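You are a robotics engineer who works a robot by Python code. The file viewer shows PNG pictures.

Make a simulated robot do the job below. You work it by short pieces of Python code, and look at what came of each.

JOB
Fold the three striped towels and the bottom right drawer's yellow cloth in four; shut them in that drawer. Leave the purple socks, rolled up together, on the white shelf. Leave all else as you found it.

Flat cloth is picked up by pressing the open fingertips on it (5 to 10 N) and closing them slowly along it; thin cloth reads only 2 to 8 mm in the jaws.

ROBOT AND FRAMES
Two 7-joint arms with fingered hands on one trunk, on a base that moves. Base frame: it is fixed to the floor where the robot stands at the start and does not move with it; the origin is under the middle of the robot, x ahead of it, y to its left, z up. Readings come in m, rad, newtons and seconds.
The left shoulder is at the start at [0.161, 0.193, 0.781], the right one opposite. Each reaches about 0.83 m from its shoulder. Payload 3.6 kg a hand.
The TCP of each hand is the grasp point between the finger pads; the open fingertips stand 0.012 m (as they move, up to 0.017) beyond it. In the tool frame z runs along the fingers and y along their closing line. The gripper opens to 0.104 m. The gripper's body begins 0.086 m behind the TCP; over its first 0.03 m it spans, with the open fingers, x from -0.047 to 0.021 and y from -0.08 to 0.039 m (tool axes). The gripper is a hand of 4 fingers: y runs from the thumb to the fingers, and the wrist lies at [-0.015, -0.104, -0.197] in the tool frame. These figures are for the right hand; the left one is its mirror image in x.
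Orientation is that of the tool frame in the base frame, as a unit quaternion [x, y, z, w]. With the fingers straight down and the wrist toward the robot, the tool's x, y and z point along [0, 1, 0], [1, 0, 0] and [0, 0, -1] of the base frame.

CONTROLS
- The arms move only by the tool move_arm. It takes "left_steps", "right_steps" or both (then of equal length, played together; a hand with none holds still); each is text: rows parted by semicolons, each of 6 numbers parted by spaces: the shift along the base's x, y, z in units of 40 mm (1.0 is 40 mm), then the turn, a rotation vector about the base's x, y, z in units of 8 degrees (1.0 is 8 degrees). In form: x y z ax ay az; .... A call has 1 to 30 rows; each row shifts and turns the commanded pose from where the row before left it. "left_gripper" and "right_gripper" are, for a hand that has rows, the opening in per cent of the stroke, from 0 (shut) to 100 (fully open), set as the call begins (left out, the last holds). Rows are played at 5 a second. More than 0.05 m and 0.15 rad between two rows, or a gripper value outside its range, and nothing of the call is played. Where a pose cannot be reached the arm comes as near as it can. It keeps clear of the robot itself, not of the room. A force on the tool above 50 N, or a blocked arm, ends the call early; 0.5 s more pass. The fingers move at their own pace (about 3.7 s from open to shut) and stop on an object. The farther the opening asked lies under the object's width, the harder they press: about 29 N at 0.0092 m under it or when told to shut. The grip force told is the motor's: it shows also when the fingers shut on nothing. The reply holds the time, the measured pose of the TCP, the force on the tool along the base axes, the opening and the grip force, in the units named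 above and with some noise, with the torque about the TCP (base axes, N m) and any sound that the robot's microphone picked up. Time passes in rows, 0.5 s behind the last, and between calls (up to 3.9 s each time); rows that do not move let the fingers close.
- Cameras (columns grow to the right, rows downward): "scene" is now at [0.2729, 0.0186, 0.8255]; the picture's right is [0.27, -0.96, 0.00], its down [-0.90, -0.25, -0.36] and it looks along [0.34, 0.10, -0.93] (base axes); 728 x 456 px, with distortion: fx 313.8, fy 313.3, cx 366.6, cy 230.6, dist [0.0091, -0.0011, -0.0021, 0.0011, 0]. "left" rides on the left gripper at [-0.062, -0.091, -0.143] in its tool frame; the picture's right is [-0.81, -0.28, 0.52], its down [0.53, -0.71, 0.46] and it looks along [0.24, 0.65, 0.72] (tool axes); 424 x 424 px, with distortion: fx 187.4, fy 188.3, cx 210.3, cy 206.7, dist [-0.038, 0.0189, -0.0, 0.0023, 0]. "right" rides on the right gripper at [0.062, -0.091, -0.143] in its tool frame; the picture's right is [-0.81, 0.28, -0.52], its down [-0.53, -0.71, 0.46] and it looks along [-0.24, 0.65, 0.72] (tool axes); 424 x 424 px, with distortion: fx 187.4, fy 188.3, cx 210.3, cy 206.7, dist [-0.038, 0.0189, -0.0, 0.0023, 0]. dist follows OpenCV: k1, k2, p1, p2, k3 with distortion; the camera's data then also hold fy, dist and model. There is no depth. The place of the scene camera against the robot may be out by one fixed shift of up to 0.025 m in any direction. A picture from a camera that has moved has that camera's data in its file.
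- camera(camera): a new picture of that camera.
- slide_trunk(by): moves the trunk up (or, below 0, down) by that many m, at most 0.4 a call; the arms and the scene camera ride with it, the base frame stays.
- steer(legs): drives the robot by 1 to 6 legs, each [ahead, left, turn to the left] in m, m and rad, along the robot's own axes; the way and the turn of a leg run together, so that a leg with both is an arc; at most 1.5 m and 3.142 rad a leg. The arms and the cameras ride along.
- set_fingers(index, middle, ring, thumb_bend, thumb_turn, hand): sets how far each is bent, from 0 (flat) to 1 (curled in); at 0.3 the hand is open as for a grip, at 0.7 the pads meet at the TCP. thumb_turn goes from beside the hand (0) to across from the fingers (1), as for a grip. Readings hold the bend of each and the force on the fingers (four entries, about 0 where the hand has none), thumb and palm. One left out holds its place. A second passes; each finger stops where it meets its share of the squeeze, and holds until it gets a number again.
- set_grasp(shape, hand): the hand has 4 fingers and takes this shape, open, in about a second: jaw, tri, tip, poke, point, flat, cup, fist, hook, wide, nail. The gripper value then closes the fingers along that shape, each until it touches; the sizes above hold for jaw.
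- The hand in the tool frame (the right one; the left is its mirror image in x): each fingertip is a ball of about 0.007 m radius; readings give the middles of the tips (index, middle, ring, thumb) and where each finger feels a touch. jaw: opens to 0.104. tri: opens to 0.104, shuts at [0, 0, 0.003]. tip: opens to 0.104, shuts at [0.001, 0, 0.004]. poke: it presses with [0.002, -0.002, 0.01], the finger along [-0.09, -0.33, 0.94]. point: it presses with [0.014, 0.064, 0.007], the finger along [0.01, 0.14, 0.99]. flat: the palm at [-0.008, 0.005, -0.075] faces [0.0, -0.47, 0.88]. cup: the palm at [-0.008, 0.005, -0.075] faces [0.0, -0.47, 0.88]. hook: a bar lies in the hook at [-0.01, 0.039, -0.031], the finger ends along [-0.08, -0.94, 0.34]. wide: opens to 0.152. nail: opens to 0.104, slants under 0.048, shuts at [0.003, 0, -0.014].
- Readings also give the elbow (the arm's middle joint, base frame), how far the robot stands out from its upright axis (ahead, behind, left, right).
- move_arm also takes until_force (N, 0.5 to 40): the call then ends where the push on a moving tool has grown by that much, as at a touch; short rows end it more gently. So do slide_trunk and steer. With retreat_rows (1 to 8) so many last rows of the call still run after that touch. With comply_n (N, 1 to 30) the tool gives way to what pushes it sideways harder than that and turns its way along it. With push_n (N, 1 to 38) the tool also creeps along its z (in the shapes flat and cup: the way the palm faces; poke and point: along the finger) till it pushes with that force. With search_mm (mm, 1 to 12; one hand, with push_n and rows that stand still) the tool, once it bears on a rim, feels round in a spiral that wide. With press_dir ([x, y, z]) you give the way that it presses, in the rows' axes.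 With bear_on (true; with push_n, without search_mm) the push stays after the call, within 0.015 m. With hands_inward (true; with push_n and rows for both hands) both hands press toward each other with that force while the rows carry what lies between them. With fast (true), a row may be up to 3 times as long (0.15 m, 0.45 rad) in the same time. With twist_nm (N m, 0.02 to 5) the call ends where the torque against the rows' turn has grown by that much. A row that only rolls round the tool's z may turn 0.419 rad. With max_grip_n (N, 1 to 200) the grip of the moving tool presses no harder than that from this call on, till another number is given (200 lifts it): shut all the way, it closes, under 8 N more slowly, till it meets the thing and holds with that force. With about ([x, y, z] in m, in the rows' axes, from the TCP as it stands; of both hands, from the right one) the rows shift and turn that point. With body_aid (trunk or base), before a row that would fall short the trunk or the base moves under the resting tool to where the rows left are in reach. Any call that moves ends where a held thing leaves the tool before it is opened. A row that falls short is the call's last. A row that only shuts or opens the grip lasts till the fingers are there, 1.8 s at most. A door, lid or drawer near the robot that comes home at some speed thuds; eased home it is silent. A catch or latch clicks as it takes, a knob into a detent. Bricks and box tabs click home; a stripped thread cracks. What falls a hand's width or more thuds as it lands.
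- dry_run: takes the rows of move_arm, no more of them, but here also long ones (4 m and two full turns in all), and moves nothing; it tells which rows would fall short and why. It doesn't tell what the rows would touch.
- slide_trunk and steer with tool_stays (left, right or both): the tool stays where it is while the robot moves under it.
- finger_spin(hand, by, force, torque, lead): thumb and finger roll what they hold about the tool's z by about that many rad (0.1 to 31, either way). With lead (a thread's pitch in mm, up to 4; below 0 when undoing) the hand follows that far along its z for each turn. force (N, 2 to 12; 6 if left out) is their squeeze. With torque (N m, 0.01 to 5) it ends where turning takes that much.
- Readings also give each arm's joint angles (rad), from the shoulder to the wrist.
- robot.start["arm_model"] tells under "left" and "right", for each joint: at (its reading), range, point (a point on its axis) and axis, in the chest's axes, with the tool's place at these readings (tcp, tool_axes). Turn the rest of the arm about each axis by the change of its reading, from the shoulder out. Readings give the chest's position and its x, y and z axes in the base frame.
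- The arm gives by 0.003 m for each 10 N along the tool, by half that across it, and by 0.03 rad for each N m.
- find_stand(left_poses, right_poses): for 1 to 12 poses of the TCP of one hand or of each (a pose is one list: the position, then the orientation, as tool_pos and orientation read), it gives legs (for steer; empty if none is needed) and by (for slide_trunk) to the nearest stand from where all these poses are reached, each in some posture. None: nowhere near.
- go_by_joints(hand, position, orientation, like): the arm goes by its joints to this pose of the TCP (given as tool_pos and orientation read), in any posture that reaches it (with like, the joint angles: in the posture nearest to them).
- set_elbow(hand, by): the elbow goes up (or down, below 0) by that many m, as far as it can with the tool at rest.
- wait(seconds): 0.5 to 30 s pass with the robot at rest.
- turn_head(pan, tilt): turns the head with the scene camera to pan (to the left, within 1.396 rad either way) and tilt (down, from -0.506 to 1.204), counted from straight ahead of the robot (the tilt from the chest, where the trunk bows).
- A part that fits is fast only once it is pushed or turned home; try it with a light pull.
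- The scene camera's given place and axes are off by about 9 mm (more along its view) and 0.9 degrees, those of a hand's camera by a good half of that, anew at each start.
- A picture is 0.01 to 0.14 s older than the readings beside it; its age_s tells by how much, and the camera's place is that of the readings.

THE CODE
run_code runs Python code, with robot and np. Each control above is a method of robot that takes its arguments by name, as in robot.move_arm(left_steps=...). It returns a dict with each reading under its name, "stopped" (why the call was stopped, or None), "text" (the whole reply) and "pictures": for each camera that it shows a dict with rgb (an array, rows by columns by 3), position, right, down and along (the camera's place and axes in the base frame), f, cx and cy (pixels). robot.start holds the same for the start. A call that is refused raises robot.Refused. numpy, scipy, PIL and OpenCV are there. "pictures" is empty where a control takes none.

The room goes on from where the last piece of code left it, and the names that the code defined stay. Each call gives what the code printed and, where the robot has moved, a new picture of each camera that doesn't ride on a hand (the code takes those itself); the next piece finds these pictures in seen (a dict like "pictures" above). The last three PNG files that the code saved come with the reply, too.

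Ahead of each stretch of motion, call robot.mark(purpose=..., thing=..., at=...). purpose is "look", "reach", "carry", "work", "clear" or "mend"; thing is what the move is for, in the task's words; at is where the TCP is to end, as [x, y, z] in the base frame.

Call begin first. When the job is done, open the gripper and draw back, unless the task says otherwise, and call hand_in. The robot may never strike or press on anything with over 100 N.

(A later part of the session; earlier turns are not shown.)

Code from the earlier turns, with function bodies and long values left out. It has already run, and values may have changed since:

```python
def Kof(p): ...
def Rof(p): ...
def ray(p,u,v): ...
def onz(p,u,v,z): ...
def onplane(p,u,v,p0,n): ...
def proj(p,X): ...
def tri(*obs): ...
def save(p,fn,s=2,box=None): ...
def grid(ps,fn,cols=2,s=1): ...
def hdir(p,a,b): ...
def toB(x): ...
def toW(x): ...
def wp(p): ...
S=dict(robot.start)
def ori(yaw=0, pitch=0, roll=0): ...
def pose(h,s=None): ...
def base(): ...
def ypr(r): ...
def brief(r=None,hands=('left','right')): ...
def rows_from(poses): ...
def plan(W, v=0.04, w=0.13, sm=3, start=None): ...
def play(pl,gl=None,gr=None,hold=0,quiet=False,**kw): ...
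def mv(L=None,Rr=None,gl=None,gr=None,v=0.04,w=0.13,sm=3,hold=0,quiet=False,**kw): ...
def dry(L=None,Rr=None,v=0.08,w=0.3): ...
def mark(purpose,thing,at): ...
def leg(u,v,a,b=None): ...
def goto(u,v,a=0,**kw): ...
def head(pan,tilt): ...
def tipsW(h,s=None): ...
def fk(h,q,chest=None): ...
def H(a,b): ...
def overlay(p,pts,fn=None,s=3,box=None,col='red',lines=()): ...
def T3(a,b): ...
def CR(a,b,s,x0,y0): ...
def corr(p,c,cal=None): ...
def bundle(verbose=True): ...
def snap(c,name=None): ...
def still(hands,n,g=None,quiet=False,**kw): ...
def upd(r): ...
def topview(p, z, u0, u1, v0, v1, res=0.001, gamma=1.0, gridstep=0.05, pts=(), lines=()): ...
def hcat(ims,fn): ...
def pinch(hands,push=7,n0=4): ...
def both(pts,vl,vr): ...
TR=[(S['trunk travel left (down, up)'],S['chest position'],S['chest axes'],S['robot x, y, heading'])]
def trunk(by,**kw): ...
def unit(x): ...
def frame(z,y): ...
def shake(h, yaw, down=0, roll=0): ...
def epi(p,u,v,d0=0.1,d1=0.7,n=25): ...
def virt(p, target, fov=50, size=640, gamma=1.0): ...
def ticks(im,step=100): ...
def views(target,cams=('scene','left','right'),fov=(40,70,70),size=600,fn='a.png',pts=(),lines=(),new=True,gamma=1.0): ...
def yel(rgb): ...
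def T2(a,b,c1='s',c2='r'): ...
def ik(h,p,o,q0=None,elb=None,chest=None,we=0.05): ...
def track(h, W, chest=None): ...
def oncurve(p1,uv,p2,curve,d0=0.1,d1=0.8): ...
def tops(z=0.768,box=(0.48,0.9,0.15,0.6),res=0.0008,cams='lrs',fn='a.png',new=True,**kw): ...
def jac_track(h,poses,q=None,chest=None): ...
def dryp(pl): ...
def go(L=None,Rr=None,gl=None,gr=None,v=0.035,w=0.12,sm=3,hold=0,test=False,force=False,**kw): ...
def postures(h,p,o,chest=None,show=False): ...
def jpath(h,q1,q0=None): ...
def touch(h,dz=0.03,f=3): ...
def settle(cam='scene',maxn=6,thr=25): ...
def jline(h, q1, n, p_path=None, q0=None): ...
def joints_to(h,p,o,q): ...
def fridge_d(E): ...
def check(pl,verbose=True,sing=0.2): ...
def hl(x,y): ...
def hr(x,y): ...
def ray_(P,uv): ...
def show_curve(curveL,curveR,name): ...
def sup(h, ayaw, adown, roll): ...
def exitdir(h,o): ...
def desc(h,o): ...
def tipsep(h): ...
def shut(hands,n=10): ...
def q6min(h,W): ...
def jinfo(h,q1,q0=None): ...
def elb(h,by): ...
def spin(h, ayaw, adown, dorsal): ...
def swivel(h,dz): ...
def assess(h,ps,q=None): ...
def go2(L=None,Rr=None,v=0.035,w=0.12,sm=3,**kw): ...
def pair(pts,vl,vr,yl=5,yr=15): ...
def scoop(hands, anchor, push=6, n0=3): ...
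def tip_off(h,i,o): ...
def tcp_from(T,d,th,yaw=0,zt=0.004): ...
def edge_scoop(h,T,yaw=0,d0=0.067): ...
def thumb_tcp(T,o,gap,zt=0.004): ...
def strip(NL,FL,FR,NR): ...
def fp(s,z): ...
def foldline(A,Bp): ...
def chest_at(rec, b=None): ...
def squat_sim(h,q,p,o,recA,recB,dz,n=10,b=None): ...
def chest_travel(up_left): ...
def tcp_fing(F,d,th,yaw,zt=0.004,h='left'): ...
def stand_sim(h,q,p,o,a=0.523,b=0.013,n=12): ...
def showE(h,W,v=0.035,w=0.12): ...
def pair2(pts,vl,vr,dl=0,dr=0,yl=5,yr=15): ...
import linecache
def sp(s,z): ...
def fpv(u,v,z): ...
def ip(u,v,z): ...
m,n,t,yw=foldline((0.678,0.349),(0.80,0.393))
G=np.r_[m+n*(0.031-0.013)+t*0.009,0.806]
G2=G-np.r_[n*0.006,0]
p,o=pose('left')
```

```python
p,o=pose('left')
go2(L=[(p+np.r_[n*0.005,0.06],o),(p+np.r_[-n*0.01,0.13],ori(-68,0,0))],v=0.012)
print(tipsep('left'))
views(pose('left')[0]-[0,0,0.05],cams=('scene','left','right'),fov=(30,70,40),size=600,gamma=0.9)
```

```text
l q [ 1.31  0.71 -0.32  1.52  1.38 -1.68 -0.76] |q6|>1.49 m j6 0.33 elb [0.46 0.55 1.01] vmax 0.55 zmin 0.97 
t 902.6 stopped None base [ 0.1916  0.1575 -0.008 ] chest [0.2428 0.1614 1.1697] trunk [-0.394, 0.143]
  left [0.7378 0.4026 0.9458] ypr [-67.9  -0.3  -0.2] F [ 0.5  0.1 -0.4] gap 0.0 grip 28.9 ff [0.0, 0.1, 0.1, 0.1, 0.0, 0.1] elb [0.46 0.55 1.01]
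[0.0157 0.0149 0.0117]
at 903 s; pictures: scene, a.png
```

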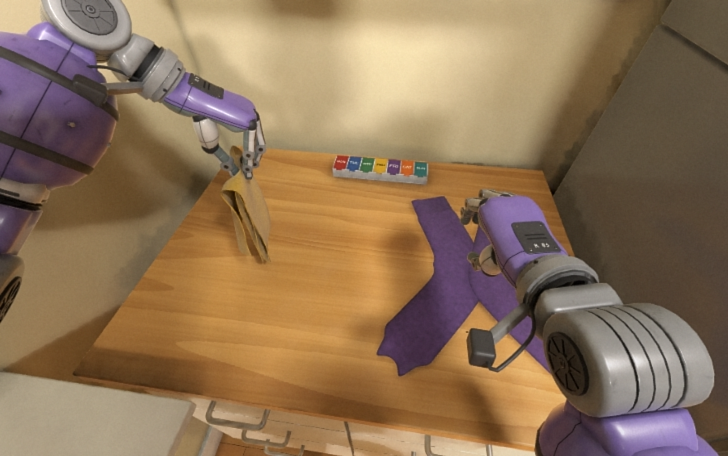

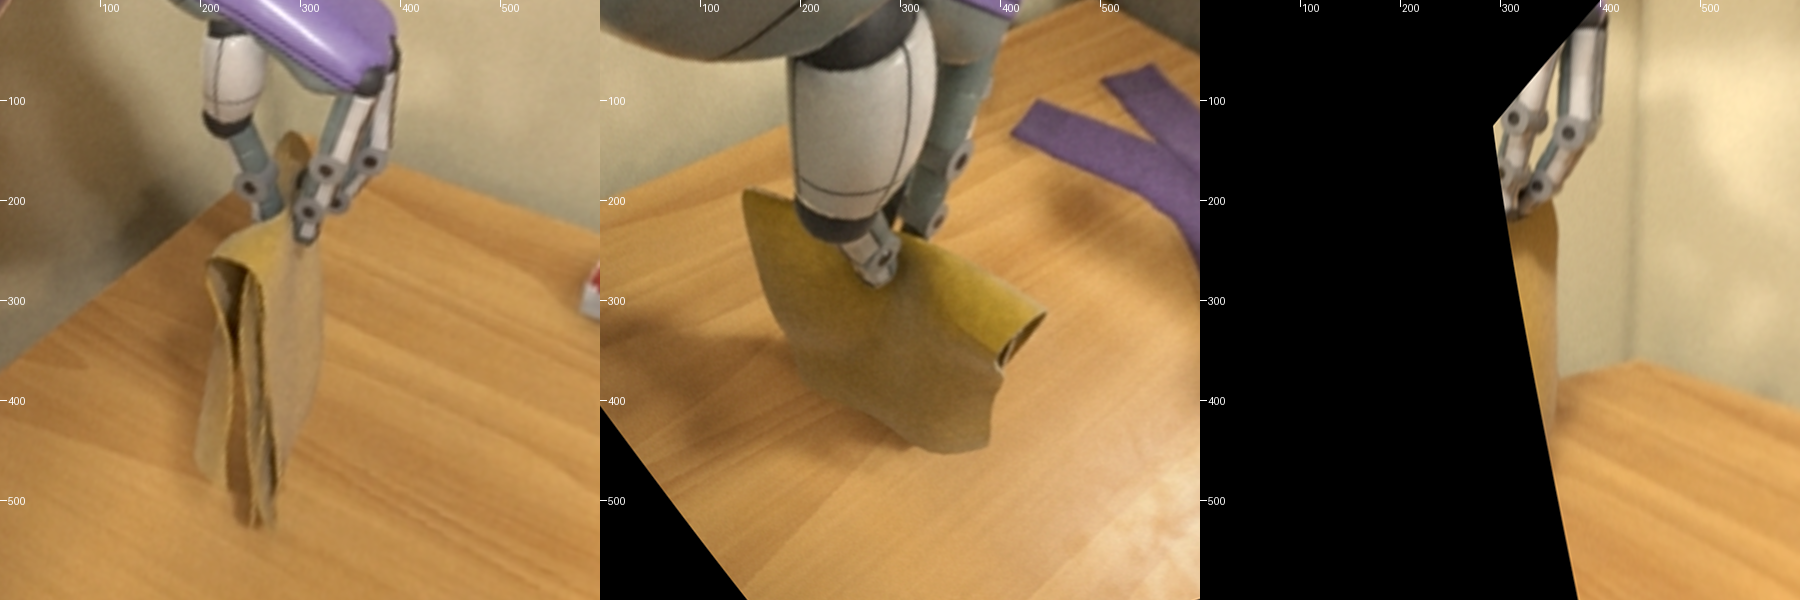

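```python
mark('carry','yellow cloth',(0.48,-0.058,0.145))
go2(L=[((0.71,0.37,0.97),ori(-40,6,0)),((0.68,0.32,0.98),ori(-5,12,0))],v=0.025,w=0.1)
print(tipsep('left'))
views(pose('left')[0]-[0,0,0.07],cams=('scene','left','right'),fov=(36,70,50),size=600,gamma=0.9)
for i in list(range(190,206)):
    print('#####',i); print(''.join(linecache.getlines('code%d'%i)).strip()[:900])
```

```text
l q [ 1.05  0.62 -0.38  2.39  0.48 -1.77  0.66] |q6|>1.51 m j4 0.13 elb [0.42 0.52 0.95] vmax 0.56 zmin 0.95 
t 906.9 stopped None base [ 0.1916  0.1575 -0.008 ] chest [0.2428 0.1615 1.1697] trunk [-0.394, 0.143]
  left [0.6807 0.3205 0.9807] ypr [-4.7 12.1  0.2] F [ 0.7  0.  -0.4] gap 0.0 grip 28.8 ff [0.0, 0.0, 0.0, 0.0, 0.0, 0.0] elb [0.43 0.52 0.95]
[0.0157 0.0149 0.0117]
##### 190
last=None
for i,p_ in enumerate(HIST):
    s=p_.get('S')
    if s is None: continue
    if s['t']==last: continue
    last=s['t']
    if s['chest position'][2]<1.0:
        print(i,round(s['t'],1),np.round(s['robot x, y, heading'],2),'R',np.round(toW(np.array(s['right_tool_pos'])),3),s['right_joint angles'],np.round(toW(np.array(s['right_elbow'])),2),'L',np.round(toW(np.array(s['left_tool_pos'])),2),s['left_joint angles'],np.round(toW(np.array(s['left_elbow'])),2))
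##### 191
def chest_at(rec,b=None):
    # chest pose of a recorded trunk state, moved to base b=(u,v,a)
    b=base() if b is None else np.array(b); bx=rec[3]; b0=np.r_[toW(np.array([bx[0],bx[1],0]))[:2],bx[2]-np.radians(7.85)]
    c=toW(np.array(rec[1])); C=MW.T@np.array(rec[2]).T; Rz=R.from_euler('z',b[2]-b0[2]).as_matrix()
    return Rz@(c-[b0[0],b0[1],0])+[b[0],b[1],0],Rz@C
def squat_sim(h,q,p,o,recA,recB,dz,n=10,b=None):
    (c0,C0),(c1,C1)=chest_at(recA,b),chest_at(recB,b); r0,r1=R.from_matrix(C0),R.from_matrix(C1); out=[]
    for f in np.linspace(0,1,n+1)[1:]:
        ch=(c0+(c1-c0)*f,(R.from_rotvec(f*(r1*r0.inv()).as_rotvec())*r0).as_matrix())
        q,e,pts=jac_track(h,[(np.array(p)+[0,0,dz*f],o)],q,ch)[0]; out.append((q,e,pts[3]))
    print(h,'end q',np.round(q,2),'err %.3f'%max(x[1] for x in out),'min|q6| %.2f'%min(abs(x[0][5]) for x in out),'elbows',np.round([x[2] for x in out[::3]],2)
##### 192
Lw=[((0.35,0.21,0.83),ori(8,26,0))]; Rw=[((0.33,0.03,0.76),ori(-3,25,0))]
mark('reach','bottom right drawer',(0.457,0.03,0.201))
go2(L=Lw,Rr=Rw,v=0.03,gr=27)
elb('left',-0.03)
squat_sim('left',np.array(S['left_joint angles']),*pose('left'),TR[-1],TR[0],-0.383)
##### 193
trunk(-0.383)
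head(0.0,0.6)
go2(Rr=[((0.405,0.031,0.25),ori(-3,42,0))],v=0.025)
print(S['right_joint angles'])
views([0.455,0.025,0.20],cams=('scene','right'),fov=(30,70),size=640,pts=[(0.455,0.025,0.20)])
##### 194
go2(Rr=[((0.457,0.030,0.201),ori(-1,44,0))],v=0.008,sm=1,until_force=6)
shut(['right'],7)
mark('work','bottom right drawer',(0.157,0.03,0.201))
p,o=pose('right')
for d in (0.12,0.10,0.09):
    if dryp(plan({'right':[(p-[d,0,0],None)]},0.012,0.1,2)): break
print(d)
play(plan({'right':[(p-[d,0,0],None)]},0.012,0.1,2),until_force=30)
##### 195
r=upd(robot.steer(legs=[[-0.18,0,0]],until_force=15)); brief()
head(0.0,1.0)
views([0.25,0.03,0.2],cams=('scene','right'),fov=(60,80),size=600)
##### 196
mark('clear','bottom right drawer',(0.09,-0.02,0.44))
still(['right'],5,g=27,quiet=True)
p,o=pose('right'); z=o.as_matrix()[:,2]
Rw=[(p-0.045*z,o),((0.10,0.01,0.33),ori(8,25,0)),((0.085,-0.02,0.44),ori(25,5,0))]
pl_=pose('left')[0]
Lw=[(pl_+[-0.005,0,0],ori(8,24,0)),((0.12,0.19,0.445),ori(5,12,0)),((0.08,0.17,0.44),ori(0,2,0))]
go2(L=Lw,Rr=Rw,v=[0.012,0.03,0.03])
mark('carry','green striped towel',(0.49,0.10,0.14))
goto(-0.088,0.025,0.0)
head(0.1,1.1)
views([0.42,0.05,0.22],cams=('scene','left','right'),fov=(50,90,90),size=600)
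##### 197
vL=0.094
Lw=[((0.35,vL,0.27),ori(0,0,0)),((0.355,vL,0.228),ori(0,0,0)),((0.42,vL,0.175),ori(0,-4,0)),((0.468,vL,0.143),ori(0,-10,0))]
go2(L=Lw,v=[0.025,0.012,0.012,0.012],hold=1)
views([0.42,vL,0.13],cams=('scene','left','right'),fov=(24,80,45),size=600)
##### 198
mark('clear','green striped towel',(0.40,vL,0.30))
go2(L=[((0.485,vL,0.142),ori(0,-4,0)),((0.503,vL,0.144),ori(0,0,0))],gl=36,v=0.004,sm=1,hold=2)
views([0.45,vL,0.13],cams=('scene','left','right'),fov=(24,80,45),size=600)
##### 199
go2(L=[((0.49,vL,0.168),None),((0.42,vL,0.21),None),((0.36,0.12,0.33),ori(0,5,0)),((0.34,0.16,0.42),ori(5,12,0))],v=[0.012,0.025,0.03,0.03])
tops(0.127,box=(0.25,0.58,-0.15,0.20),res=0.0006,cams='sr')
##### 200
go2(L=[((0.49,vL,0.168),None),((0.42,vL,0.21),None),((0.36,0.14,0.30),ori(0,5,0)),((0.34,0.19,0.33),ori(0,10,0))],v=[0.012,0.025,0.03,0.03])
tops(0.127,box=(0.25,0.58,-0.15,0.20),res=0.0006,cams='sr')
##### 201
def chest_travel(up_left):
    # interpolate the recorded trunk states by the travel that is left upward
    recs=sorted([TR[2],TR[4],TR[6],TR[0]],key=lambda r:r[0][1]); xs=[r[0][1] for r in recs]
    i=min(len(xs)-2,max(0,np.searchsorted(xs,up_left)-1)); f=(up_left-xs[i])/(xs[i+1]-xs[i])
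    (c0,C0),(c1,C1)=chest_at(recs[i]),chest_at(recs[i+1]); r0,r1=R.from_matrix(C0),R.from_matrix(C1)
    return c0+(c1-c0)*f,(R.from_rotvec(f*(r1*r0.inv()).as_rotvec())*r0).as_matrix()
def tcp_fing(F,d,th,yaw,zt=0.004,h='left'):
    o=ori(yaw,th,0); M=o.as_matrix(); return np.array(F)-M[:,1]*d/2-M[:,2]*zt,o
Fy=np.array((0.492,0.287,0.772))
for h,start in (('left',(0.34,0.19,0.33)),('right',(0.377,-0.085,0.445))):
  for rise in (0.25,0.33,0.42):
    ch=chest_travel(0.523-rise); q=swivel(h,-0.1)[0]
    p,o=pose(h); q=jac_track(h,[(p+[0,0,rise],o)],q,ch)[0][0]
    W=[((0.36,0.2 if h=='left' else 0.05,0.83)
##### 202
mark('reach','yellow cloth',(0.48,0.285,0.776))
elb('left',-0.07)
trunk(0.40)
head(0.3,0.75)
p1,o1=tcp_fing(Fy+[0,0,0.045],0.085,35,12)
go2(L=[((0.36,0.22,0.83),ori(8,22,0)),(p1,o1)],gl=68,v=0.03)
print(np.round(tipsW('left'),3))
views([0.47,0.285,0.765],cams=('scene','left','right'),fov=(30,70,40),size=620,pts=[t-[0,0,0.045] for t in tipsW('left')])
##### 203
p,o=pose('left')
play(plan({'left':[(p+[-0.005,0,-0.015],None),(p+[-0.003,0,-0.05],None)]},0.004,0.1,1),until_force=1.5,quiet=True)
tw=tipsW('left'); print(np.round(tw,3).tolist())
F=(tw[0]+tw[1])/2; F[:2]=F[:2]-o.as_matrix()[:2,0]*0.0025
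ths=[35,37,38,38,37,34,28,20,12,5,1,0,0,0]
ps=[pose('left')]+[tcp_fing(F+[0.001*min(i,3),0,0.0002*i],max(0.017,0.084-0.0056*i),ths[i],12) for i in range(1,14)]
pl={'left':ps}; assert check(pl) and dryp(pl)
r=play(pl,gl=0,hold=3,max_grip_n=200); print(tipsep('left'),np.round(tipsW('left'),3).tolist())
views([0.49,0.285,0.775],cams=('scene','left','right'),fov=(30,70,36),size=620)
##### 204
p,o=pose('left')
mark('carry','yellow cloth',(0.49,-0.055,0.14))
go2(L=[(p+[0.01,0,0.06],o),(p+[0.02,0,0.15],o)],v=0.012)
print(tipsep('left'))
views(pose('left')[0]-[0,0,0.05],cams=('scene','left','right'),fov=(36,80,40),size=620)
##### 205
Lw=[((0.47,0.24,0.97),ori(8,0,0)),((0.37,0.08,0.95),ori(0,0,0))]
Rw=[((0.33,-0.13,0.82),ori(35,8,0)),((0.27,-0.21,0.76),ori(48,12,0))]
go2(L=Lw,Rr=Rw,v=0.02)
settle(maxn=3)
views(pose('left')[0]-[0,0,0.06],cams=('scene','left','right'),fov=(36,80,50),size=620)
at 908 s; pictures: scene, a.png
```

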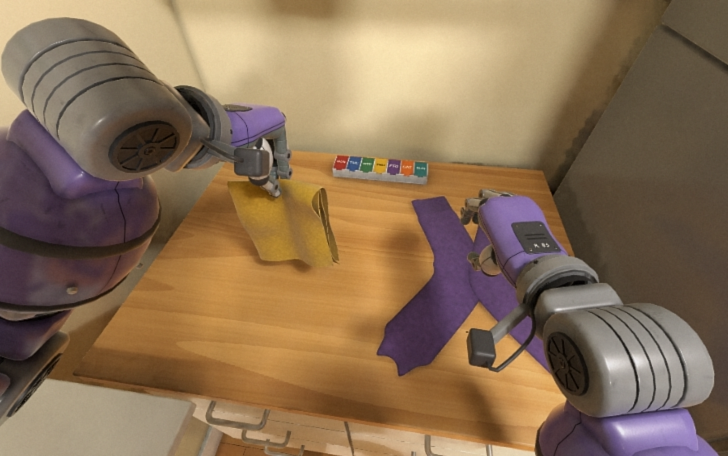

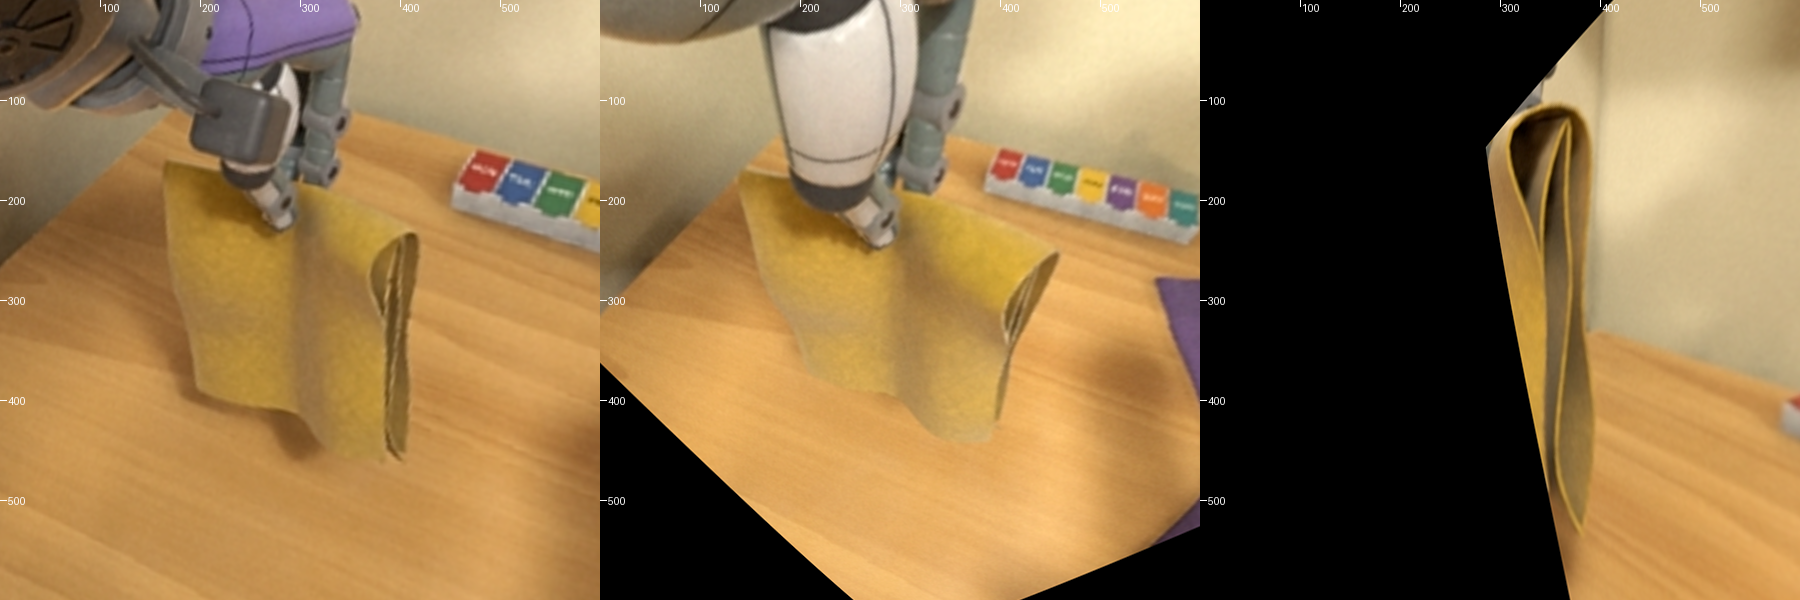

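```python
goto(-0.195,0.085,0.0)
Lw=[((0.35,0.21,0.83),ori(8,26,0))]; Rw=[((0.33,0.03,0.76),ori(-3,25,0))]
mark('reach','bottom right drawer',(0.457,0.03,0.201))
go2(L=Lw,Rr=Rw,v=0.03,gr=27)
q=stand_sim('left',np.array(S['left_joint angles']),*pose('left'),a=0.143,b=0.523)
q=stand_sim('right',np.array(S['right_joint angles']),*pose('right'),a=0.143,b=0.523)
```

```text
t 910.7 stopped None base [-0.2006  0.088  -0.008 ] chest [-0.1437  0.0893  1.1697] trunk [-0.394, 0.143]
  left [0.2933 0.2497 0.9807] ypr [-4.7 12.1  0.2] F [ 0.7 -0.1  0.1] gap 0.0 grip 28.8 ff [0.1, 0.0, 0.0, 0.0, 0.1, 0.0] elb [0.04 0.45 0.95]
  right [ 0.2838 -0.0111  0.9208] ypr [12.1 34.4 -0. ] F [-1.3 -0.8  1.9] gap 0.0385 grip 0.0 ff [0.0, 0.0, 0.0, 0.0, 0.0, 0.1] elb [-0.13 -0.13  0.85]
  l q [ 0.76  0.44 -0.67  2.04 -0.35 -1.26  0.96] |q6|>1.26 m j4 0.13 elb [-0.03  0.4   0.89] vmax 0.45 zmin 0.89 
  r q [ 0.39 -0.24 -0.22  1.86 -0.51 -0.74  0.27] |q6|>0.74 m j4 0.10 elb [-0.13 -0.02  0.86] fr 0.35 
t 913.2 stopped None base [-0.2009  0.088  -0.008 ] chest [-0.1437  0.0893  1.17  ] trunk [-0.394, 0.143]
  left [0.3498 0.209  0.83  ] ypr [ 8.  26.1  0.2] F [ 0.7 -0.2  0.3] gap 0.0 grip 29.1 ff [0.1, 0.0, 0.0, 0.0, 0.0, 0.1] elb [-0.03  0.4   0.89]
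  right [0.33   0.0295 0.7597] ypr [-3.  24.9  0.1] F [-0.7 -1.6  1. ] gap 0.0278 grip 0.0 ff [0.0, 0.1, 0.0, 0.0, 0.0, 0.0] elb [-0.07 -0.15  0.86]
left end q [ 0.83  0.46 -0.65  2.29 -0.51 -1.31  0.94] err 0.000 min|q6| 1.26 elbows [[-0.03, 0.4, 0.82], [-0.02, 0.4, 0.75], [-0.02, 0.4, 0.69], [-0.02, 0.4, 0.62], [-0.02, 0.4, 0.56], [-0.02, 0.4, 0.49]]
right end q [ 0.67  0.22 -0.65  2.08 -0.69 -1.03  0.87] err 0.000 min|q6| 1.03 elbows [[-0.07, -0.16, 0.79], [-0.07, -0.16, 0.73], [-0.07, -0.16, 0.66], [-0.07, -0.16, 0.6], [-0.07, -0.16, 0.54], [-0.07, -0.16, 0.47]]
at 913 s; pictures: scene
```

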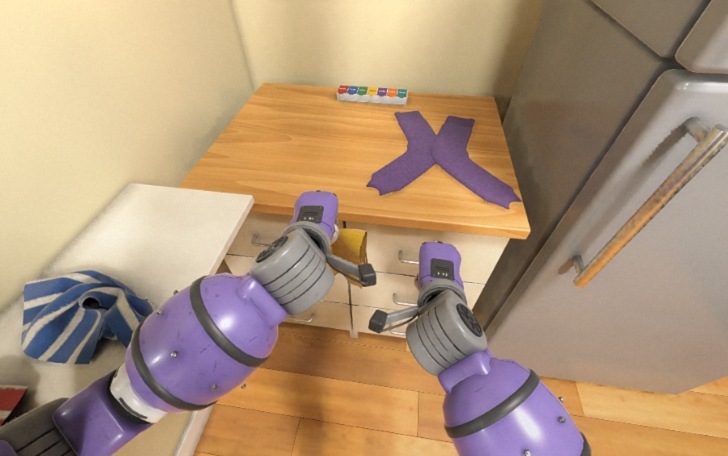

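```python
def tuck(h,vmax,dzs=(-0.02,-0.03,-0.04,-0.05,-0.06,-0.08)):
    for dz in dzs:
        q,d=swivel(h,dz); e=fk(h,q)[2][3]
        if e[1]<=vmax: break
    print('tuck',round(d,3),e.round(3)); elb(h,float(round(d,3)))
tuck('left',0.305)
q=stand_sim('left',np.array(S['left_joint angles']),*pose('left'),a=0.143,b=0.523)
```

```text
tuck -0.036 [-0.086  0.277  0.849]
left elbow [-0.073  0.312  0.852] [0.578, 0.133, -0.372, 2.042, -0.419, -1.115, 0.581] None
left end q [ 0.64  0.13 -0.38  2.29 -0.52 -1.11  0.56] err 0.000 min|q6| 1.11 elbows [[-0.07, 0.31, 0.79], [-0.07, 0.31, 0.72], [-0.07, 0.31, 0.66], [-0.07, 0.31, 0.6], [-0.07, 0.31, 0.53], [-0.07, 0.31, 0.47]]
at 915 s; pictures: scene
```

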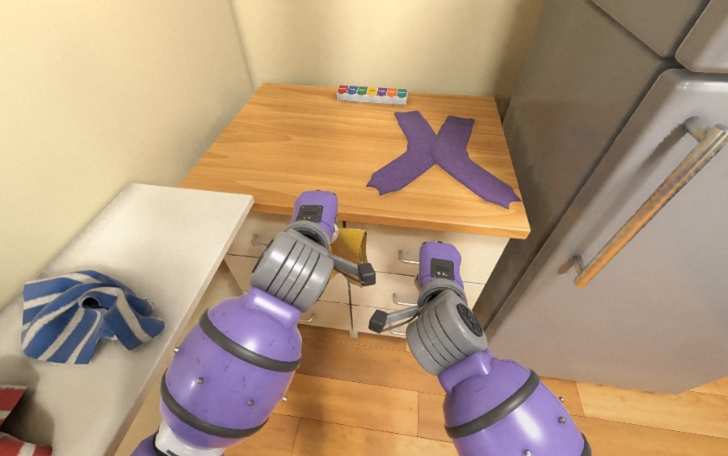

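```python
trunk(-0.383)
go2(Rr=[((0.405,0.031,0.25),ori(-3,42,0))],v=0.025)
print(S['right_joint angles'])
views([0.455,0.025,0.20],cams=('scene','right'),fov=(30,70),size=560,pts=[(0.455,0.025,0.20)])
```

```text
>> the left forearm leant on something, up to 26 N
t 916.9 stopped the arm was blocked (no touch is felt but through what it carries); the commanded pose is now the measured one base [-0.2009  0.088  -0.008 ] chest [-0.1367  0.0892  1.131 ] trunk [-0.354, 0.183]
  left [0.3488 0.2093 0.7849] ypr [ 8.  25.6  0.2] F [ 1.2 -0.3  0.2] gap 0.0 grip 29.3 ff [0.0, 0.0, 0.0, 0.0, 0.0, 0.1] elb [-0.06  0.34  0.82]
  right [0.3275 0.0304 0.7154] ypr [-3.  24.9  0.1] F [-0.8 -1.5  1.5] gap 0.0278 grip 0.0 ff [0.0, 0.0, 0.1, 0.0, 0.0, 0.0] elb [-0.08 -0.15  0.82]
[0.57, 0.27, 0.32, 0.31] [0.8462, 0.1098, -0.5214]
  r q [ 0.97 -0.14 -0.76  0.22 -1.95 -0.63  2.62] |q6|>0.55 m j4 0.19 elb [ 0.03 -0.04  0.85] fr 0.36 ['REACH']
DRY: right hand would fall short: row 10, 11, 12, 13, 14, 15, 16, 17, 18, 19, 20, 21 (row 10: the arm is stretched; short by 0.005 m and 0.0 rad; no clear posture reaches the last pose from here; it does with the base 0.071 m ahead and 0.071 to the left and the trunk moved by -0.3; with body_aid the robot looks for a place from which the rows are in reach)
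Traceback (most recent call last):
  File "code299", line 3, in <module>
    go2(Rr=[((0.405,0.031,0.25),ori(-3,42,0))],v=0.025)
    ~~~^^^^^^^^^^^^^^^^^^^^^^^^^^^^^^^^^^^^^^^^^^^^^^^^
  File "code127", line 28, in go2
    return go(L=L,Rr=Rr,v=v,w=w,sm=sm,**kw)
  File "code64", line 44, in go
    if not (a and b) and not force: raise RuntimeError('not played')
                                    ^^^^^^^^^^^^^^^^^^^^^^^^^^^^^^^^
RuntimeError: not played
at 918 s; pictures: scene
```

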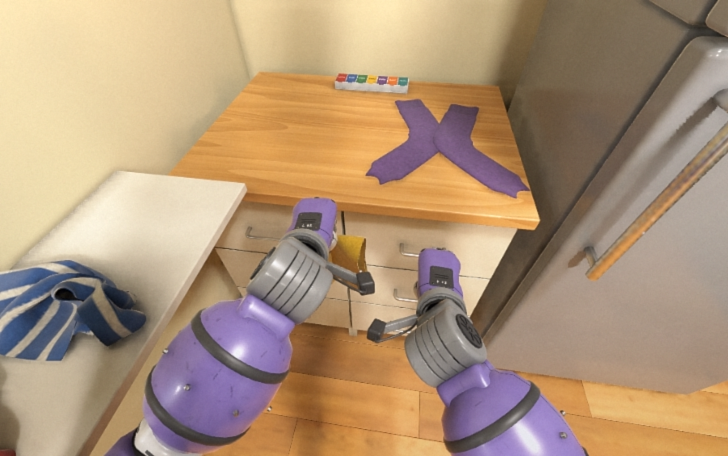

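```python
mark('mend','left elbow off the white shelf',pose('left')[0])
for dz in (-0.02,-0.03,-0.04,-0.05,-0.06):
    q,d=swivel('left',dz); print(round(d,3),fk('left',q)[2][3].round(3),q.round(2))
tuck('left',0.24)
print('leant' in S['text']); brief()
```

```text
-0.009 [-0.089  0.273  0.809] [ 0.55 -0.   -0.27  2.05 -0.44 -1.05  0.43]
-0.009 [-0.089  0.273  0.809] [ 0.55 -0.   -0.27  2.05 -0.44 -1.05  0.43]
-0.009 [-0.089  0.273  0.809] [ 0.55 -0.   -0.27  2.05 -0.44 -1.05  0.43]
-0.009 [-0.089  0.273  0.809] [ 0.55 -0.   -0.27  2.05 -0.44 -1.05  0.43]
-0.009 [-0.089  0.273  0.809] [ 0.55 -0.   -0.27  2.05 -0.44 -1.05  0.43]
tuck -0.009 [-0.089  0.273  0.809]
left elbow [-0.075  0.313  0.812] [0.599, 0.136, -0.375, 2.051, -0.428, -1.11, 0.59] None
False
t 918.6 stopped None base [-0.2009  0.088  -0.008 ] chest [-0.1365  0.0893  1.1314] trunk [-0.354, 0.183]
  left [0.349  0.2094 0.7846] ypr [ 8.  25.6  0.2] F [1.1 0.  0.1] gap 0.0 grip 28.7 ff [0.0, 0.1, 0.0, 0.0, 0.0, 0.0] elb [-0.07  0.31  0.81]
  right [0.3279 0.0303 0.7153] ypr [-3.  24.9  0.1] F [-0.7 -1.3  1.1] gap 0.0278 grip 0.0 ff [0.1, 0.0, 0.0, 0.0, 0.0, 0.0] elb [-0.08 -0.15  0.82]
at 919 s; pictures: scene
```

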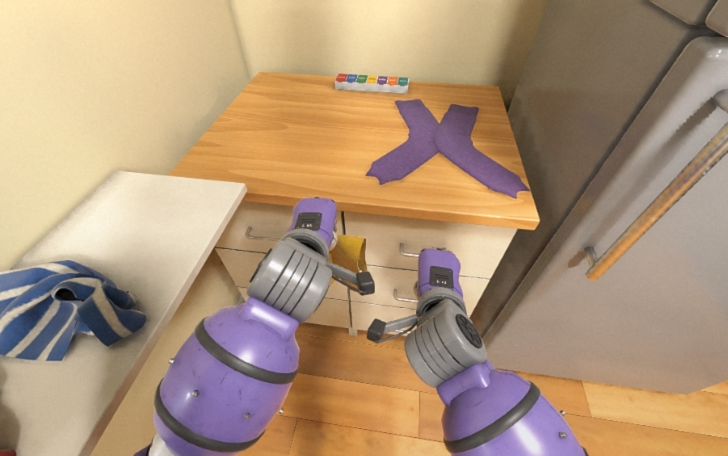

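```python
mark('reach','bottom right drawer',(0.457,0.03,0.201))
goto(-0.195,0.038,0.0)
r=trunk(-0.343)
if not r['stopped']:
    go2(Rr=[((0.405,0.031,0.25),ori(-3,42,0))],v=0.025,test=True)
    go2(Rr=[((0.405,0.031,0.25),ori(-3,42,0)),((0.457,0.030,0.201),ori(-1,44,0)),((0.337,0.030,0.201),ori(-1,44,0))],v=0.025,test=True)
```

```text
t 920.2 stopped None base [-0.192   0.0422  0.002 ] chest [-0.1306  0.0407  1.1314] trunk [-0.354, 0.183]
  left [0.3539 0.1657 0.7846] ypr [ 8.5 25.5  0.2] F [ 1.  -0.6 -0.1] gap 0.0 grip 28.7 ff [0.0, 0.0, 0.0, 0.0, 0.0, 0.0] elb [-0.07  0.27  0.81]
  right [ 0.3343 -0.0136  0.7152] ypr [-2.5 24.8  0.1] F [-0.6 -1.6  1.6] gap 0.0278 grip 0.0 ff [0.0, 0.0, 0.1, 0.1, 0.1, 0.0] elb [-0.07 -0.2   0.82]
t 925.0 stopped None base [-0.192  0.042  0.002] chest [-0.044   0.0411  0.7945] trunk [-0.011, 0.526]
  left [0.3541 0.1664 0.442 ] ypr [ 8.5 25.5  0.2] F [ 1.3 -0.2  0.3] gap 0.0 grip 29.4 ff [0.1, 0.0, 0.1, 0.1, 0.2, 0.0] elb [-0.06  0.29  0.47]
  right [ 0.3344 -0.0131  0.3729] ypr [-2.4 24.8  0. ] F [-0.5 -1.5  0.7] gap 0.0278 grip 0.0 ff [0.1, 0.1, 0.0, 0.0, 0.0, 0.0] elb [-0.05 -0.22  0.47]
[0.57, 0.29, 0.32, 0.33] [0.6669, 0.0929, -0.7393]
  r q [ 0.89  0.04 -0.79  1.14 -1.63 -0.8   1.96] |q6|>0.74 m j2 0.44 elb [ 0.01 -0.14  0.47] fr 0.34 
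test True True
  r q [ 0.84  0.06 -0.93  0.96 -1.81 -0.96  2.26] |q6|>0.74 m j2 0.33 elb [-0.01 -0.15  0.47] fr 0.32 
test True True
at 925 s; pictures: scene
```

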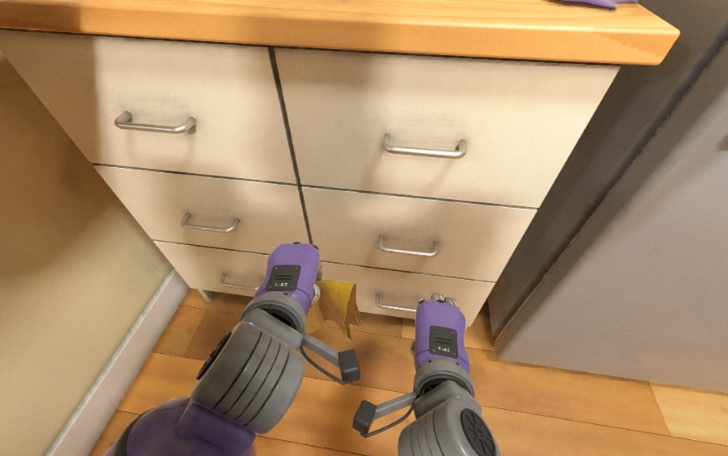

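```python
go2(L=[((0.36,0.185,0.47),ori(8,26,0))],Rr=[((0.405,0.029,0.25),ori(-3,42,0))],v=0.025)
views([0.455,0.025,0.20],cams=('scene','right'),fov=(30,70),size=560,pts=[(0.455,0.025,0.20)])
```

```text
l q [ 0.69  0.27 -0.39  2.37 -0.43 -1.22  0.62] |q6|>1.16 m j4 0.15 elb [-0.05  0.31  0.48] vmax 0.31 zmin 0.47 
  r q [ 0.89  0.05 -0.78  1.15 -1.63 -0.79  1.96] |q6|>0.74 m j2 0.45 elb [ 0.01 -0.15  0.47] fr 0.34 
t 927.3 stopped None base [-0.192  0.042  0.002] chest [-0.0439  0.0411  0.7939] trunk [-0.011, 0.526]
  left [0.3601 0.1845 0.4697] ypr [ 8.  25.8 -0.2] F [ 1.1 -0.2 -0.2] gap 0.0 grip 28.7 ff [0.1, 0.0, 0.0, 0.0, 0.1, 0.0] elb [-0.05  0.31  0.47]
  right [0.4049 0.029  0.2493] ypr [-3.1 42.   0.1] F [-1.1 -1.2  1.3] gap 0.0278 grip 0.0 ff [0.0, 0.0, 0.0, 0.1, 0.0, 0.1] elb [ 0.04 -0.17  0.48]
at 928 s; pictures: scene, a.png
```

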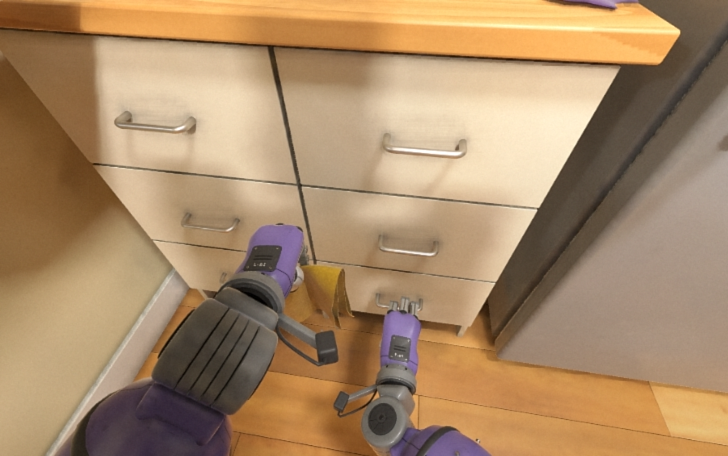

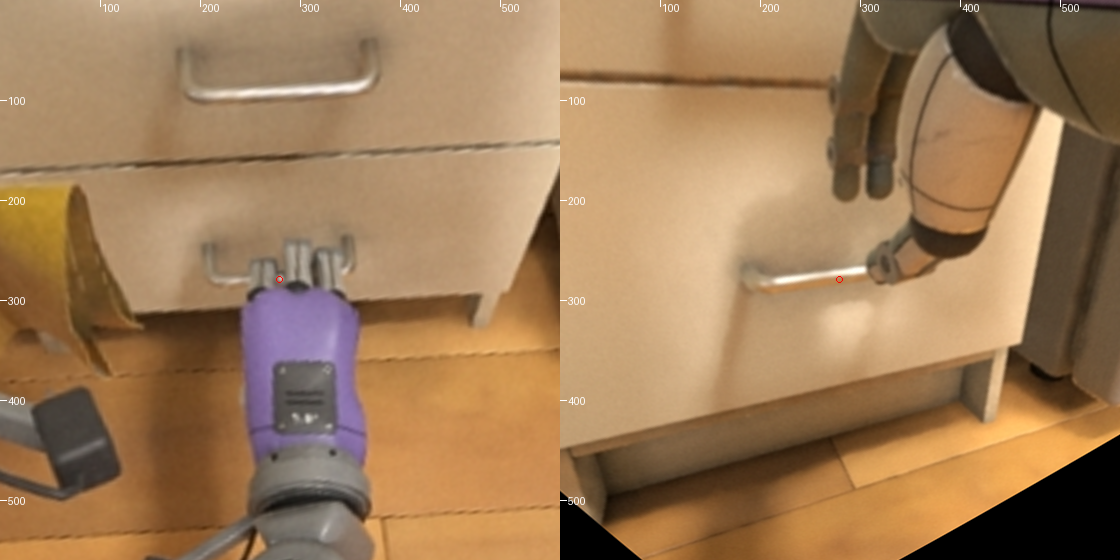

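```python
go2(Rr=[((0.457,0.030,0.201),ori(-1,44,0))],v=0.008,sm=1,until_force=6)
shut(['right'],7)
mark('work','bottom right drawer',(0.157,0.03,0.201))
p,o=pose('right')
for d in (0.12,0.10,0.09):
    if dryp(plan({'right':[(p-[d,0,0],None)]},0.012,0.1,2)): break
print(d)
r=play(plan({'right':[(p-[d,0,0],None)]},0.012,0.1,2),until_force=30)
```

```text
r q [ 1.28 -0.17 -1.23  0.26 -1.6  -0.95  2.62] |q6|>0.94 m j4 0.22 elb [ 0.11 -0.07  0.51] fr 0.31 
t 931.2 stopped None base [-0.1921  0.042   0.002 ] chest [-0.0442  0.041   0.7952] trunk [-0.011, 0.526]
  right [0.456  0.0292 0.2016] ypr [-1.1 44.  -0. ] F [-2.8 -0.8  1.5] gap 0.0276 grip 0.1 ff [0.1, 1.7, 0.0, 0.1, 0.0, 0.0] elb [ 0.11 -0.07  0.51]
t 934.1 stopped None base [-0.192  0.042  0.002] chest [-0.0434  0.0411  0.795 ] trunk [-0.011, 0.526]
  right [0.4579 0.0288 0.2004] ypr [-0.8 43.6 -0. ] F [ 9.1  1.8 -3.1] gap 0.0 grip 29.4 ff [16.7, 8.1, 3.8, 0.1, 26.3, 0.0] elb [ 0.11 -0.07  0.52]
  tipsep right [0.0119 0.0118 0.0164]
0.12
t 940.4 stopped None base [-0.192  0.042  0.002] chest [-0.0437  0.0412  0.7946] trunk [-0.011, 0.526]
  right [0.3416 0.0289 0.198 ] ypr [-1.  43.9 -0.1] F [12.  -0.2  1. ] gap 0.0 grip 29.2 ff [19.0, 5.4, 5.3, 0.1, 22.9, 0.0] elb [ 0.09 -0.16  0.49]
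at 940 s; pictures: scene
```

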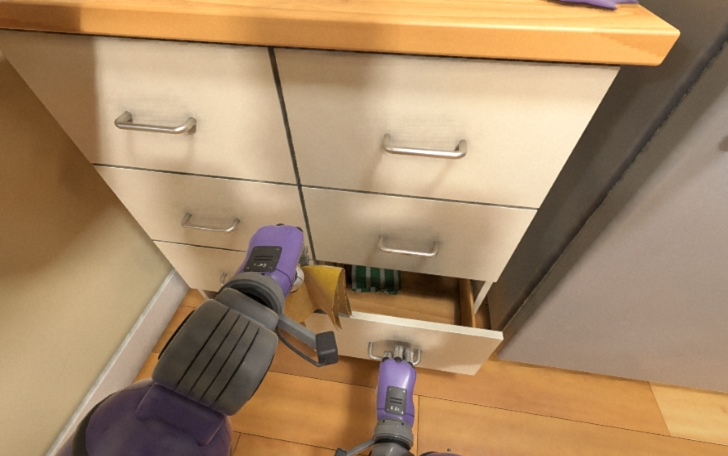

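```python
r=upd(robot.steer(legs=[[-0.18,0,0]],until_force=15)); brief()
mark('clear','bottom right drawer',(0.09,-0.02,0.44))
still(['right'],5,g=27,quiet=True)
p,o=pose('right'); z=o.as_matrix()[:,2]
Rw=[(p-0.045*z,o),((0.10,0.0,0.33),ori(8,25,0)),((0.075,-0.06,0.44),ori(25,5,0))]
pl_=pose('left')[0]
Lw=[(pl_+[-0.005,0,0],ori(8,24,0)),((0.12,0.18,0.46),ori(5,12,0)),((0.08,0.17,0.455),ori(0,2,0))]
go2(L=Lw,Rr=Rw,v=[0.012,0.03,0.03])
# look ahead: which stand reaches the right column?
for b in [(-0.088,0.025,0),(-0.085,0.0,0),(-0.085,0.02,-0.08)]:
    ch=chest_at(TR[-1],b); q=np.array(S['left_joint angles'])
    Wp=[((0.36,0.10,0.44),ori(-3,2,0)),((0.35,-0.05,0.29),ori(0,0,0)),((0.355,-0.05,0.24),ori(0,0,0)),((0.42,-0.05,0.18),ori(0,-4,0)),((0.468,-0.05,0.143),ori(0,-10,0)),((0.503,-0.05,0.144),ori(0,0,0))]
    pl=plan({'left':Wp},0.03,0.12,1,start={'left':((0.36,0.15,0.455),ori(0,2,0))})
    T=jac_track('left',[(np.array(p_),o_) for p_,o_ in pl['left']],q,ch); print(b,np.round(T[-1][0],2),round(max(t[1] for t in T),4),round(min(t[0][3] for t in T),2))
```

```text
t 944.7 stopped None base [-0.3714  0.0408  0.004 ] chest [-0.2254  0.0409  0.7946] trunk [-0.011, 0.525]
  left [0.178  0.1836 0.4694] ypr [ 7.9 25.9 -0.3] F [ 1.3 -0.2  0.1] gap 0.0 grip 29.5 ff [0.0, 0.0, 0.1, 0.0, 0.0, 0.0] elb [-0.23  0.3   0.48]
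  right [0.1589 0.0288 0.1979] ypr [-0.9 43.8 -0.1] F [10.6  1.4 -0.9] gap 0.0 grip 29.3 ff [18.3, 4.9, 5.5, 0.0, 23.5, 0.0] elb [-0.09 -0.16  0.49]
  l q [ 0.77  0.33 -0.42  2.5  -0.05 -1.74  0.51] |q6|>1.22 m j4 0.01 elb [-0.21  0.32  0.48] vmax 0.32 zmin 0.47 ['REACH']
  r q [ 1.84  1.05 -1.7   2.5   0.21 -1.15  1.28] |q6|>1.15 m j4 0.01 elb [-0.06 -0.41  0.68] fr 0.43 
DRY: left hand would fall short: row 10, 11, 12, 13 (row 10: joint 4 at its end (1 is at the shoulder); short by 0.006 m and 0.017 rad; the last pose is in reach with the trunk moved by 0.05 m; with body_aid the robot looks for a place from which the rows are in reach) | right hand would fall short: row 14 (row 14: joint 4 at its end (1 is at the shoulder); short by 0.008 m and 0.017 rad; the last pose is in reach with the trunk moved by 0.05 m; with body_aid the robot looks for a place from which the rows are in reach)
Traceback (most recent call last):
  File "code304", line 9, in <module>
    go2(L=Lw,Rr=Rw,v=[0.012,0.03,0.03])
    ~~~^^^^^^^^^^^^^^^^^^^^^^^^^^^^^^^^
  File "code127", line 28, in go2
    return go(L=L,Rr=Rr,v=v,w=w,sm=sm,**kw)
  File "code64", line 44, in go
    if not (a and b) and not force: raise RuntimeError('not played')
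                                    ^^^^^^^^^^^^^^^^^^^^^^^^^^^^^^^^
RuntimeError: not played
at 949 s; pictures: scene
```

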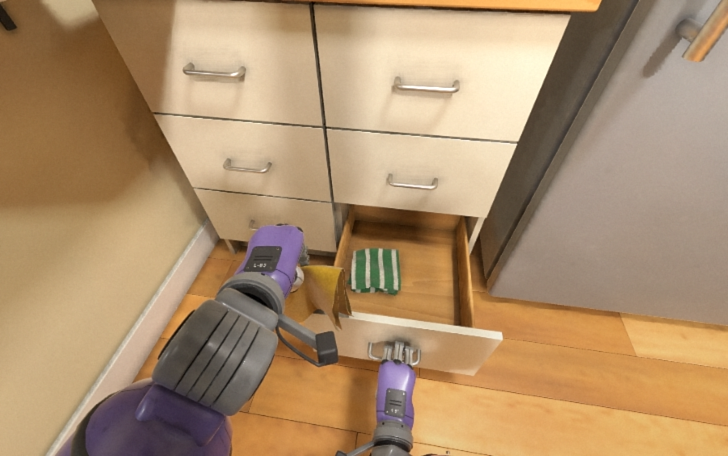

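```python
Lw=[(pl_+[-0.005,0,0],ori(8,24,0)),((0.125,0.18,0.455),ori(5,12,0)),((0.088,0.165,0.445),ori(0,0,0))]
for Rw in ([(p-0.045*z,o),((0.085,-0.04,0.29),ori(12,25,0)),((0.0,-0.19,0.37),ori(45,10,0))],
           [(p-0.045*z,o),((0.085,-0.04,0.29),ori(8,25,0)),((0.02,-0.21,0.35),ori(15,10,0))]):
    go2(L=Lw,Rr=Rw,v=[0.012,0.03,0.03],test=True)
for b in [(-0.088,0.025,0),(-0.085,0.0,0),(-0.085,0.02,-0.08)]:
    ch=chest_at(TR[-1],b); q=np.array(S['left_joint angles'])
    Wp=[((0.36,0.10,0.44),ori(-3,2,0)),((0.35,-0.05,0.29),ori(0,0,0)),((0.355,-0.05,0.24),ori(0,0,0)),((0.42,-0.05,0.18),ori(0,-4,0)),((0.468,-0.05,0.143),ori(0,-10,0)),((0.503,-0.05,0.144),ori(0,0,0))]
    pl=plan({'left':Wp},0.03,0.12,1,start={'left':(np.array((0.36,0.15,0.455)),ori(0,2,0))})
    T=jac_track('left',[(np.array(p_),o_) for p_,o_ in pl['left']],q,ch); print(b,np.round(T[-1][0],2),round(max(t[1] for t in T),4),round(min(t[0][3] for t in T),2))
```

```text
l q [ 0.73  0.26 -0.37  2.5  -0.07 -1.72  0.44] |q6|>1.22 m j4 0.01 elb [-0.22  0.3   0.47] vmax 0.31 zmin 0.47 
  r q [ 1.86  1.57 -2.1   2.29 -0.68 -0.21  1.56] |q6|>0.21 m j4 0.23 elb [-0.2  -0.46  0.75] fr 0.47 
DRY: right hand would fall short: row 7, 8, 9, 10, 11, 12, 13, 14, 15, 16 (row 7: the arm would meet the robot's body; short by 0.017 m and 0.07 rad; another posture of the arm reaches the last pose; with body_aid the robot looks for a place from which the rows are in reach)
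test True False
  l q [ 0.73  0.26 -0.37  2.5  -0.07 -1.72  0.44] |q6|>1.22 m j4 0.01 elb [-0.22  0.3   0.47] vmax 0.31 zmin 0.47 
  r q [ 1.61  1.45 -1.99  2.32 -0.64 -0.78  1.85] |q6|>0.78 m j4 0.20 elb [-0.18 -0.46  0.73] fr 0.47 
DRY: right hand would fall short: row 7, 8, 9, 10, 11, 12, 13, 14, 15, 16 (row 7: the arm would meet the robot's body; short by 0.017 m and 0.052 rad; another posture of the arm reaches the last pose; with body_aid the robot looks for a place from which the rows are in reach)
test True False
(-0.088, 0.025, 0) [ 1.32 -0.33 -0.63  0.36 -0.74 -0.55  1.28] 0.0489 0.36
(-0.085, 0.0, 0) [ 1.64 -0.15 -2.16  0.62  0.36 -0.68  1.89] 0.0551 0.62
(-0.085, 0.02, -0.08) [ 1.11 -0.34 -0.14  0.7  -0.89 -0.54  0.89] 0.0644 0.7
at 949 s; pictures: scene
```

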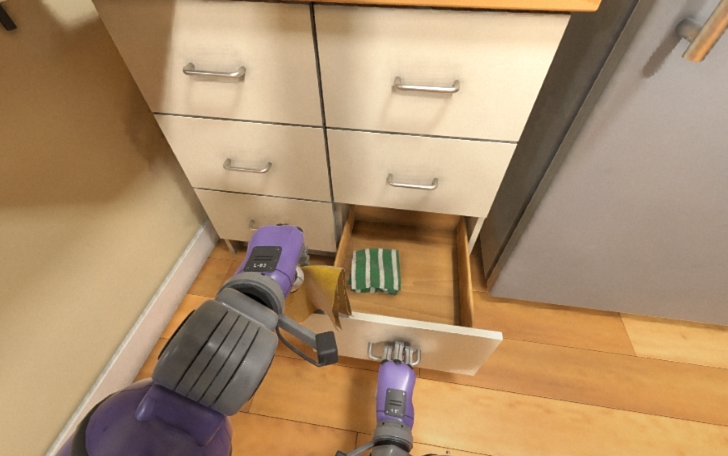

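```python
print(S['right_joint angles'])
for mid,end in [(((0.10,0.01,0.31),ori(8,25,0)),((0.04,-0.16,0.40),ori(30,10,0))),
                (((0.11,-0.01,0.30),ori(8,25,0)),((0.05,-0.17,0.38),ori(25,15,0))),
                (((0.11,-0.03,0.28),ori(5,30,0)),((0.04,-0.19,0.32),ori(20,15,0))),
                (((0.12,-0.05,0.27),ori(10,30,0)),((0.03,-0.2,0.30),ori(35,10,0)))]:
    go(Rr=[(p-0.045*z,o),mid,end],v=[0.012,0.03,0.03],test=True)
```

```text
[1.246, 0.117, -1.84, 0.908, -0.99, -1.368, 2.368]
  r q [ 1.82  1.47 -1.96  2.43 -0.28 -0.6   1.41] |q6|>0.60 m j4 0.08 elb [-0.17 -0.46  0.74] fr 0.45 
test True True
  r q [ 1.7   1.43 -1.96  2.35 -0.63 -0.66  1.73] |q6|>0.66 m j4 0.17 elb [-0.17 -0.46  0.73] fr 0.46 
test True True
  r q [ 1.6   1.31 -2.01  2.16 -0.85 -0.77  2.  ] |q6|>0.77 m j4 0.35 elb [-0.15 -0.45  0.7 ] fr 0.47 
test True True
  r q [ 1.73  1.34 -2.11  2.05 -0.96 -0.44  2.  ] |q6|>0.44 m j3 0.46 elb [-0.15 -0.45  0.71] fr 0.46 
test True True
at 949 s; pictures: scene
```

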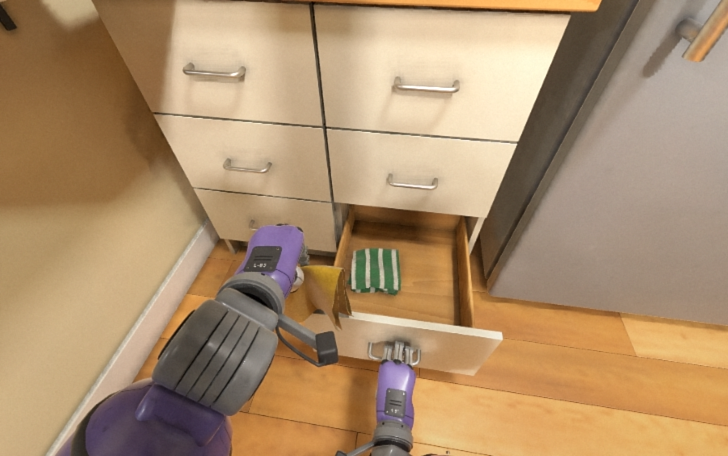

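```python
Rw=[(p-0.045*z,o),((0.11,-0.01,0.30),ori(8,25,0)),((0.04,-0.165,0.39),ori(28,10,0))]
go(L=Lw,Rr=Rw,v=[0.012,0.03,0.03])
mark('carry','yellow cloth',(0.49,-0.052,0.143))
goto(-0.088,0.008,0.0)
head(0.0,1.1)
views([0.42,0.0,0.22],cams=('scene','left','right'),fov=(55,90,90),size=560)
tops(0.122,box=(0.22,0.58,-0.18,0.22),res=0.0007,cams='s',fn='b.png',new=False)
```

```text
l q [ 0.73  0.26 -0.37  2.5  -0.07 -1.72  0.44] |q6|>1.22 m j4 0.01 elb [-0.22  0.3   0.47] vmax 0.31 zmin 0.47 
  r q [ 1.79  1.46 -1.98  2.41 -0.35 -0.63  1.49] |q6|>0.63 m j4 0.10 elb [-0.17 -0.46  0.73] fr 0.45 
t 952.7 stopped None base [-0.3715  0.0408  0.004 ] chest [-0.226   0.0409  0.7949] trunk [-0.011, 0.525]
  left [0.0877 0.1654 0.4447] ypr [ 0.2 -0.2 -0.2] F [ 0.2  0.4 -0.4] gap 0.0 grip 29.3 ff [0.0, 0.0, 0.0, 0.1, 0.0, 0.1] elb [-0.22  0.3   0.48]
  right [ 0.0427 -0.1647  0.3964] ypr [27.8 10.5 -0.1] F [-0.6 -1.   0.5] gap 0.0291 grip 0.1 ff [0.0, 0.0, 0.0, 0.1, 0.1, 0.0] elb [-0.16 -0.46  0.74]
t 954.9 stopped None base [-0.0914  0.0079  0.002 ] chest [0.0564 0.0088 0.7949] trunk [-0.011, 0.525]
  left [0.3702 0.1336 0.4447] ypr [ 0.3  0.2 -0. ] F [ 0.7 -0.3 -0.6] gap 0.0 grip 29.0 ff [0.0, 0.1, 0.0, 0.0, 0.1, 0.1] elb [0.06 0.27 0.48]
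  right [ 0.3257 -0.1961  0.3958] ypr [27.9 10.5 -0.1] F [-1.  -1.1  0.2] gap 0.0291 grip 0.1 ff [0.1, 0.0, 0.0, 0.0, 0.0, 0.0] elb [ 0.12 -0.49  0.74]
at 957 s; pictures: scene, a.png, b.png
```

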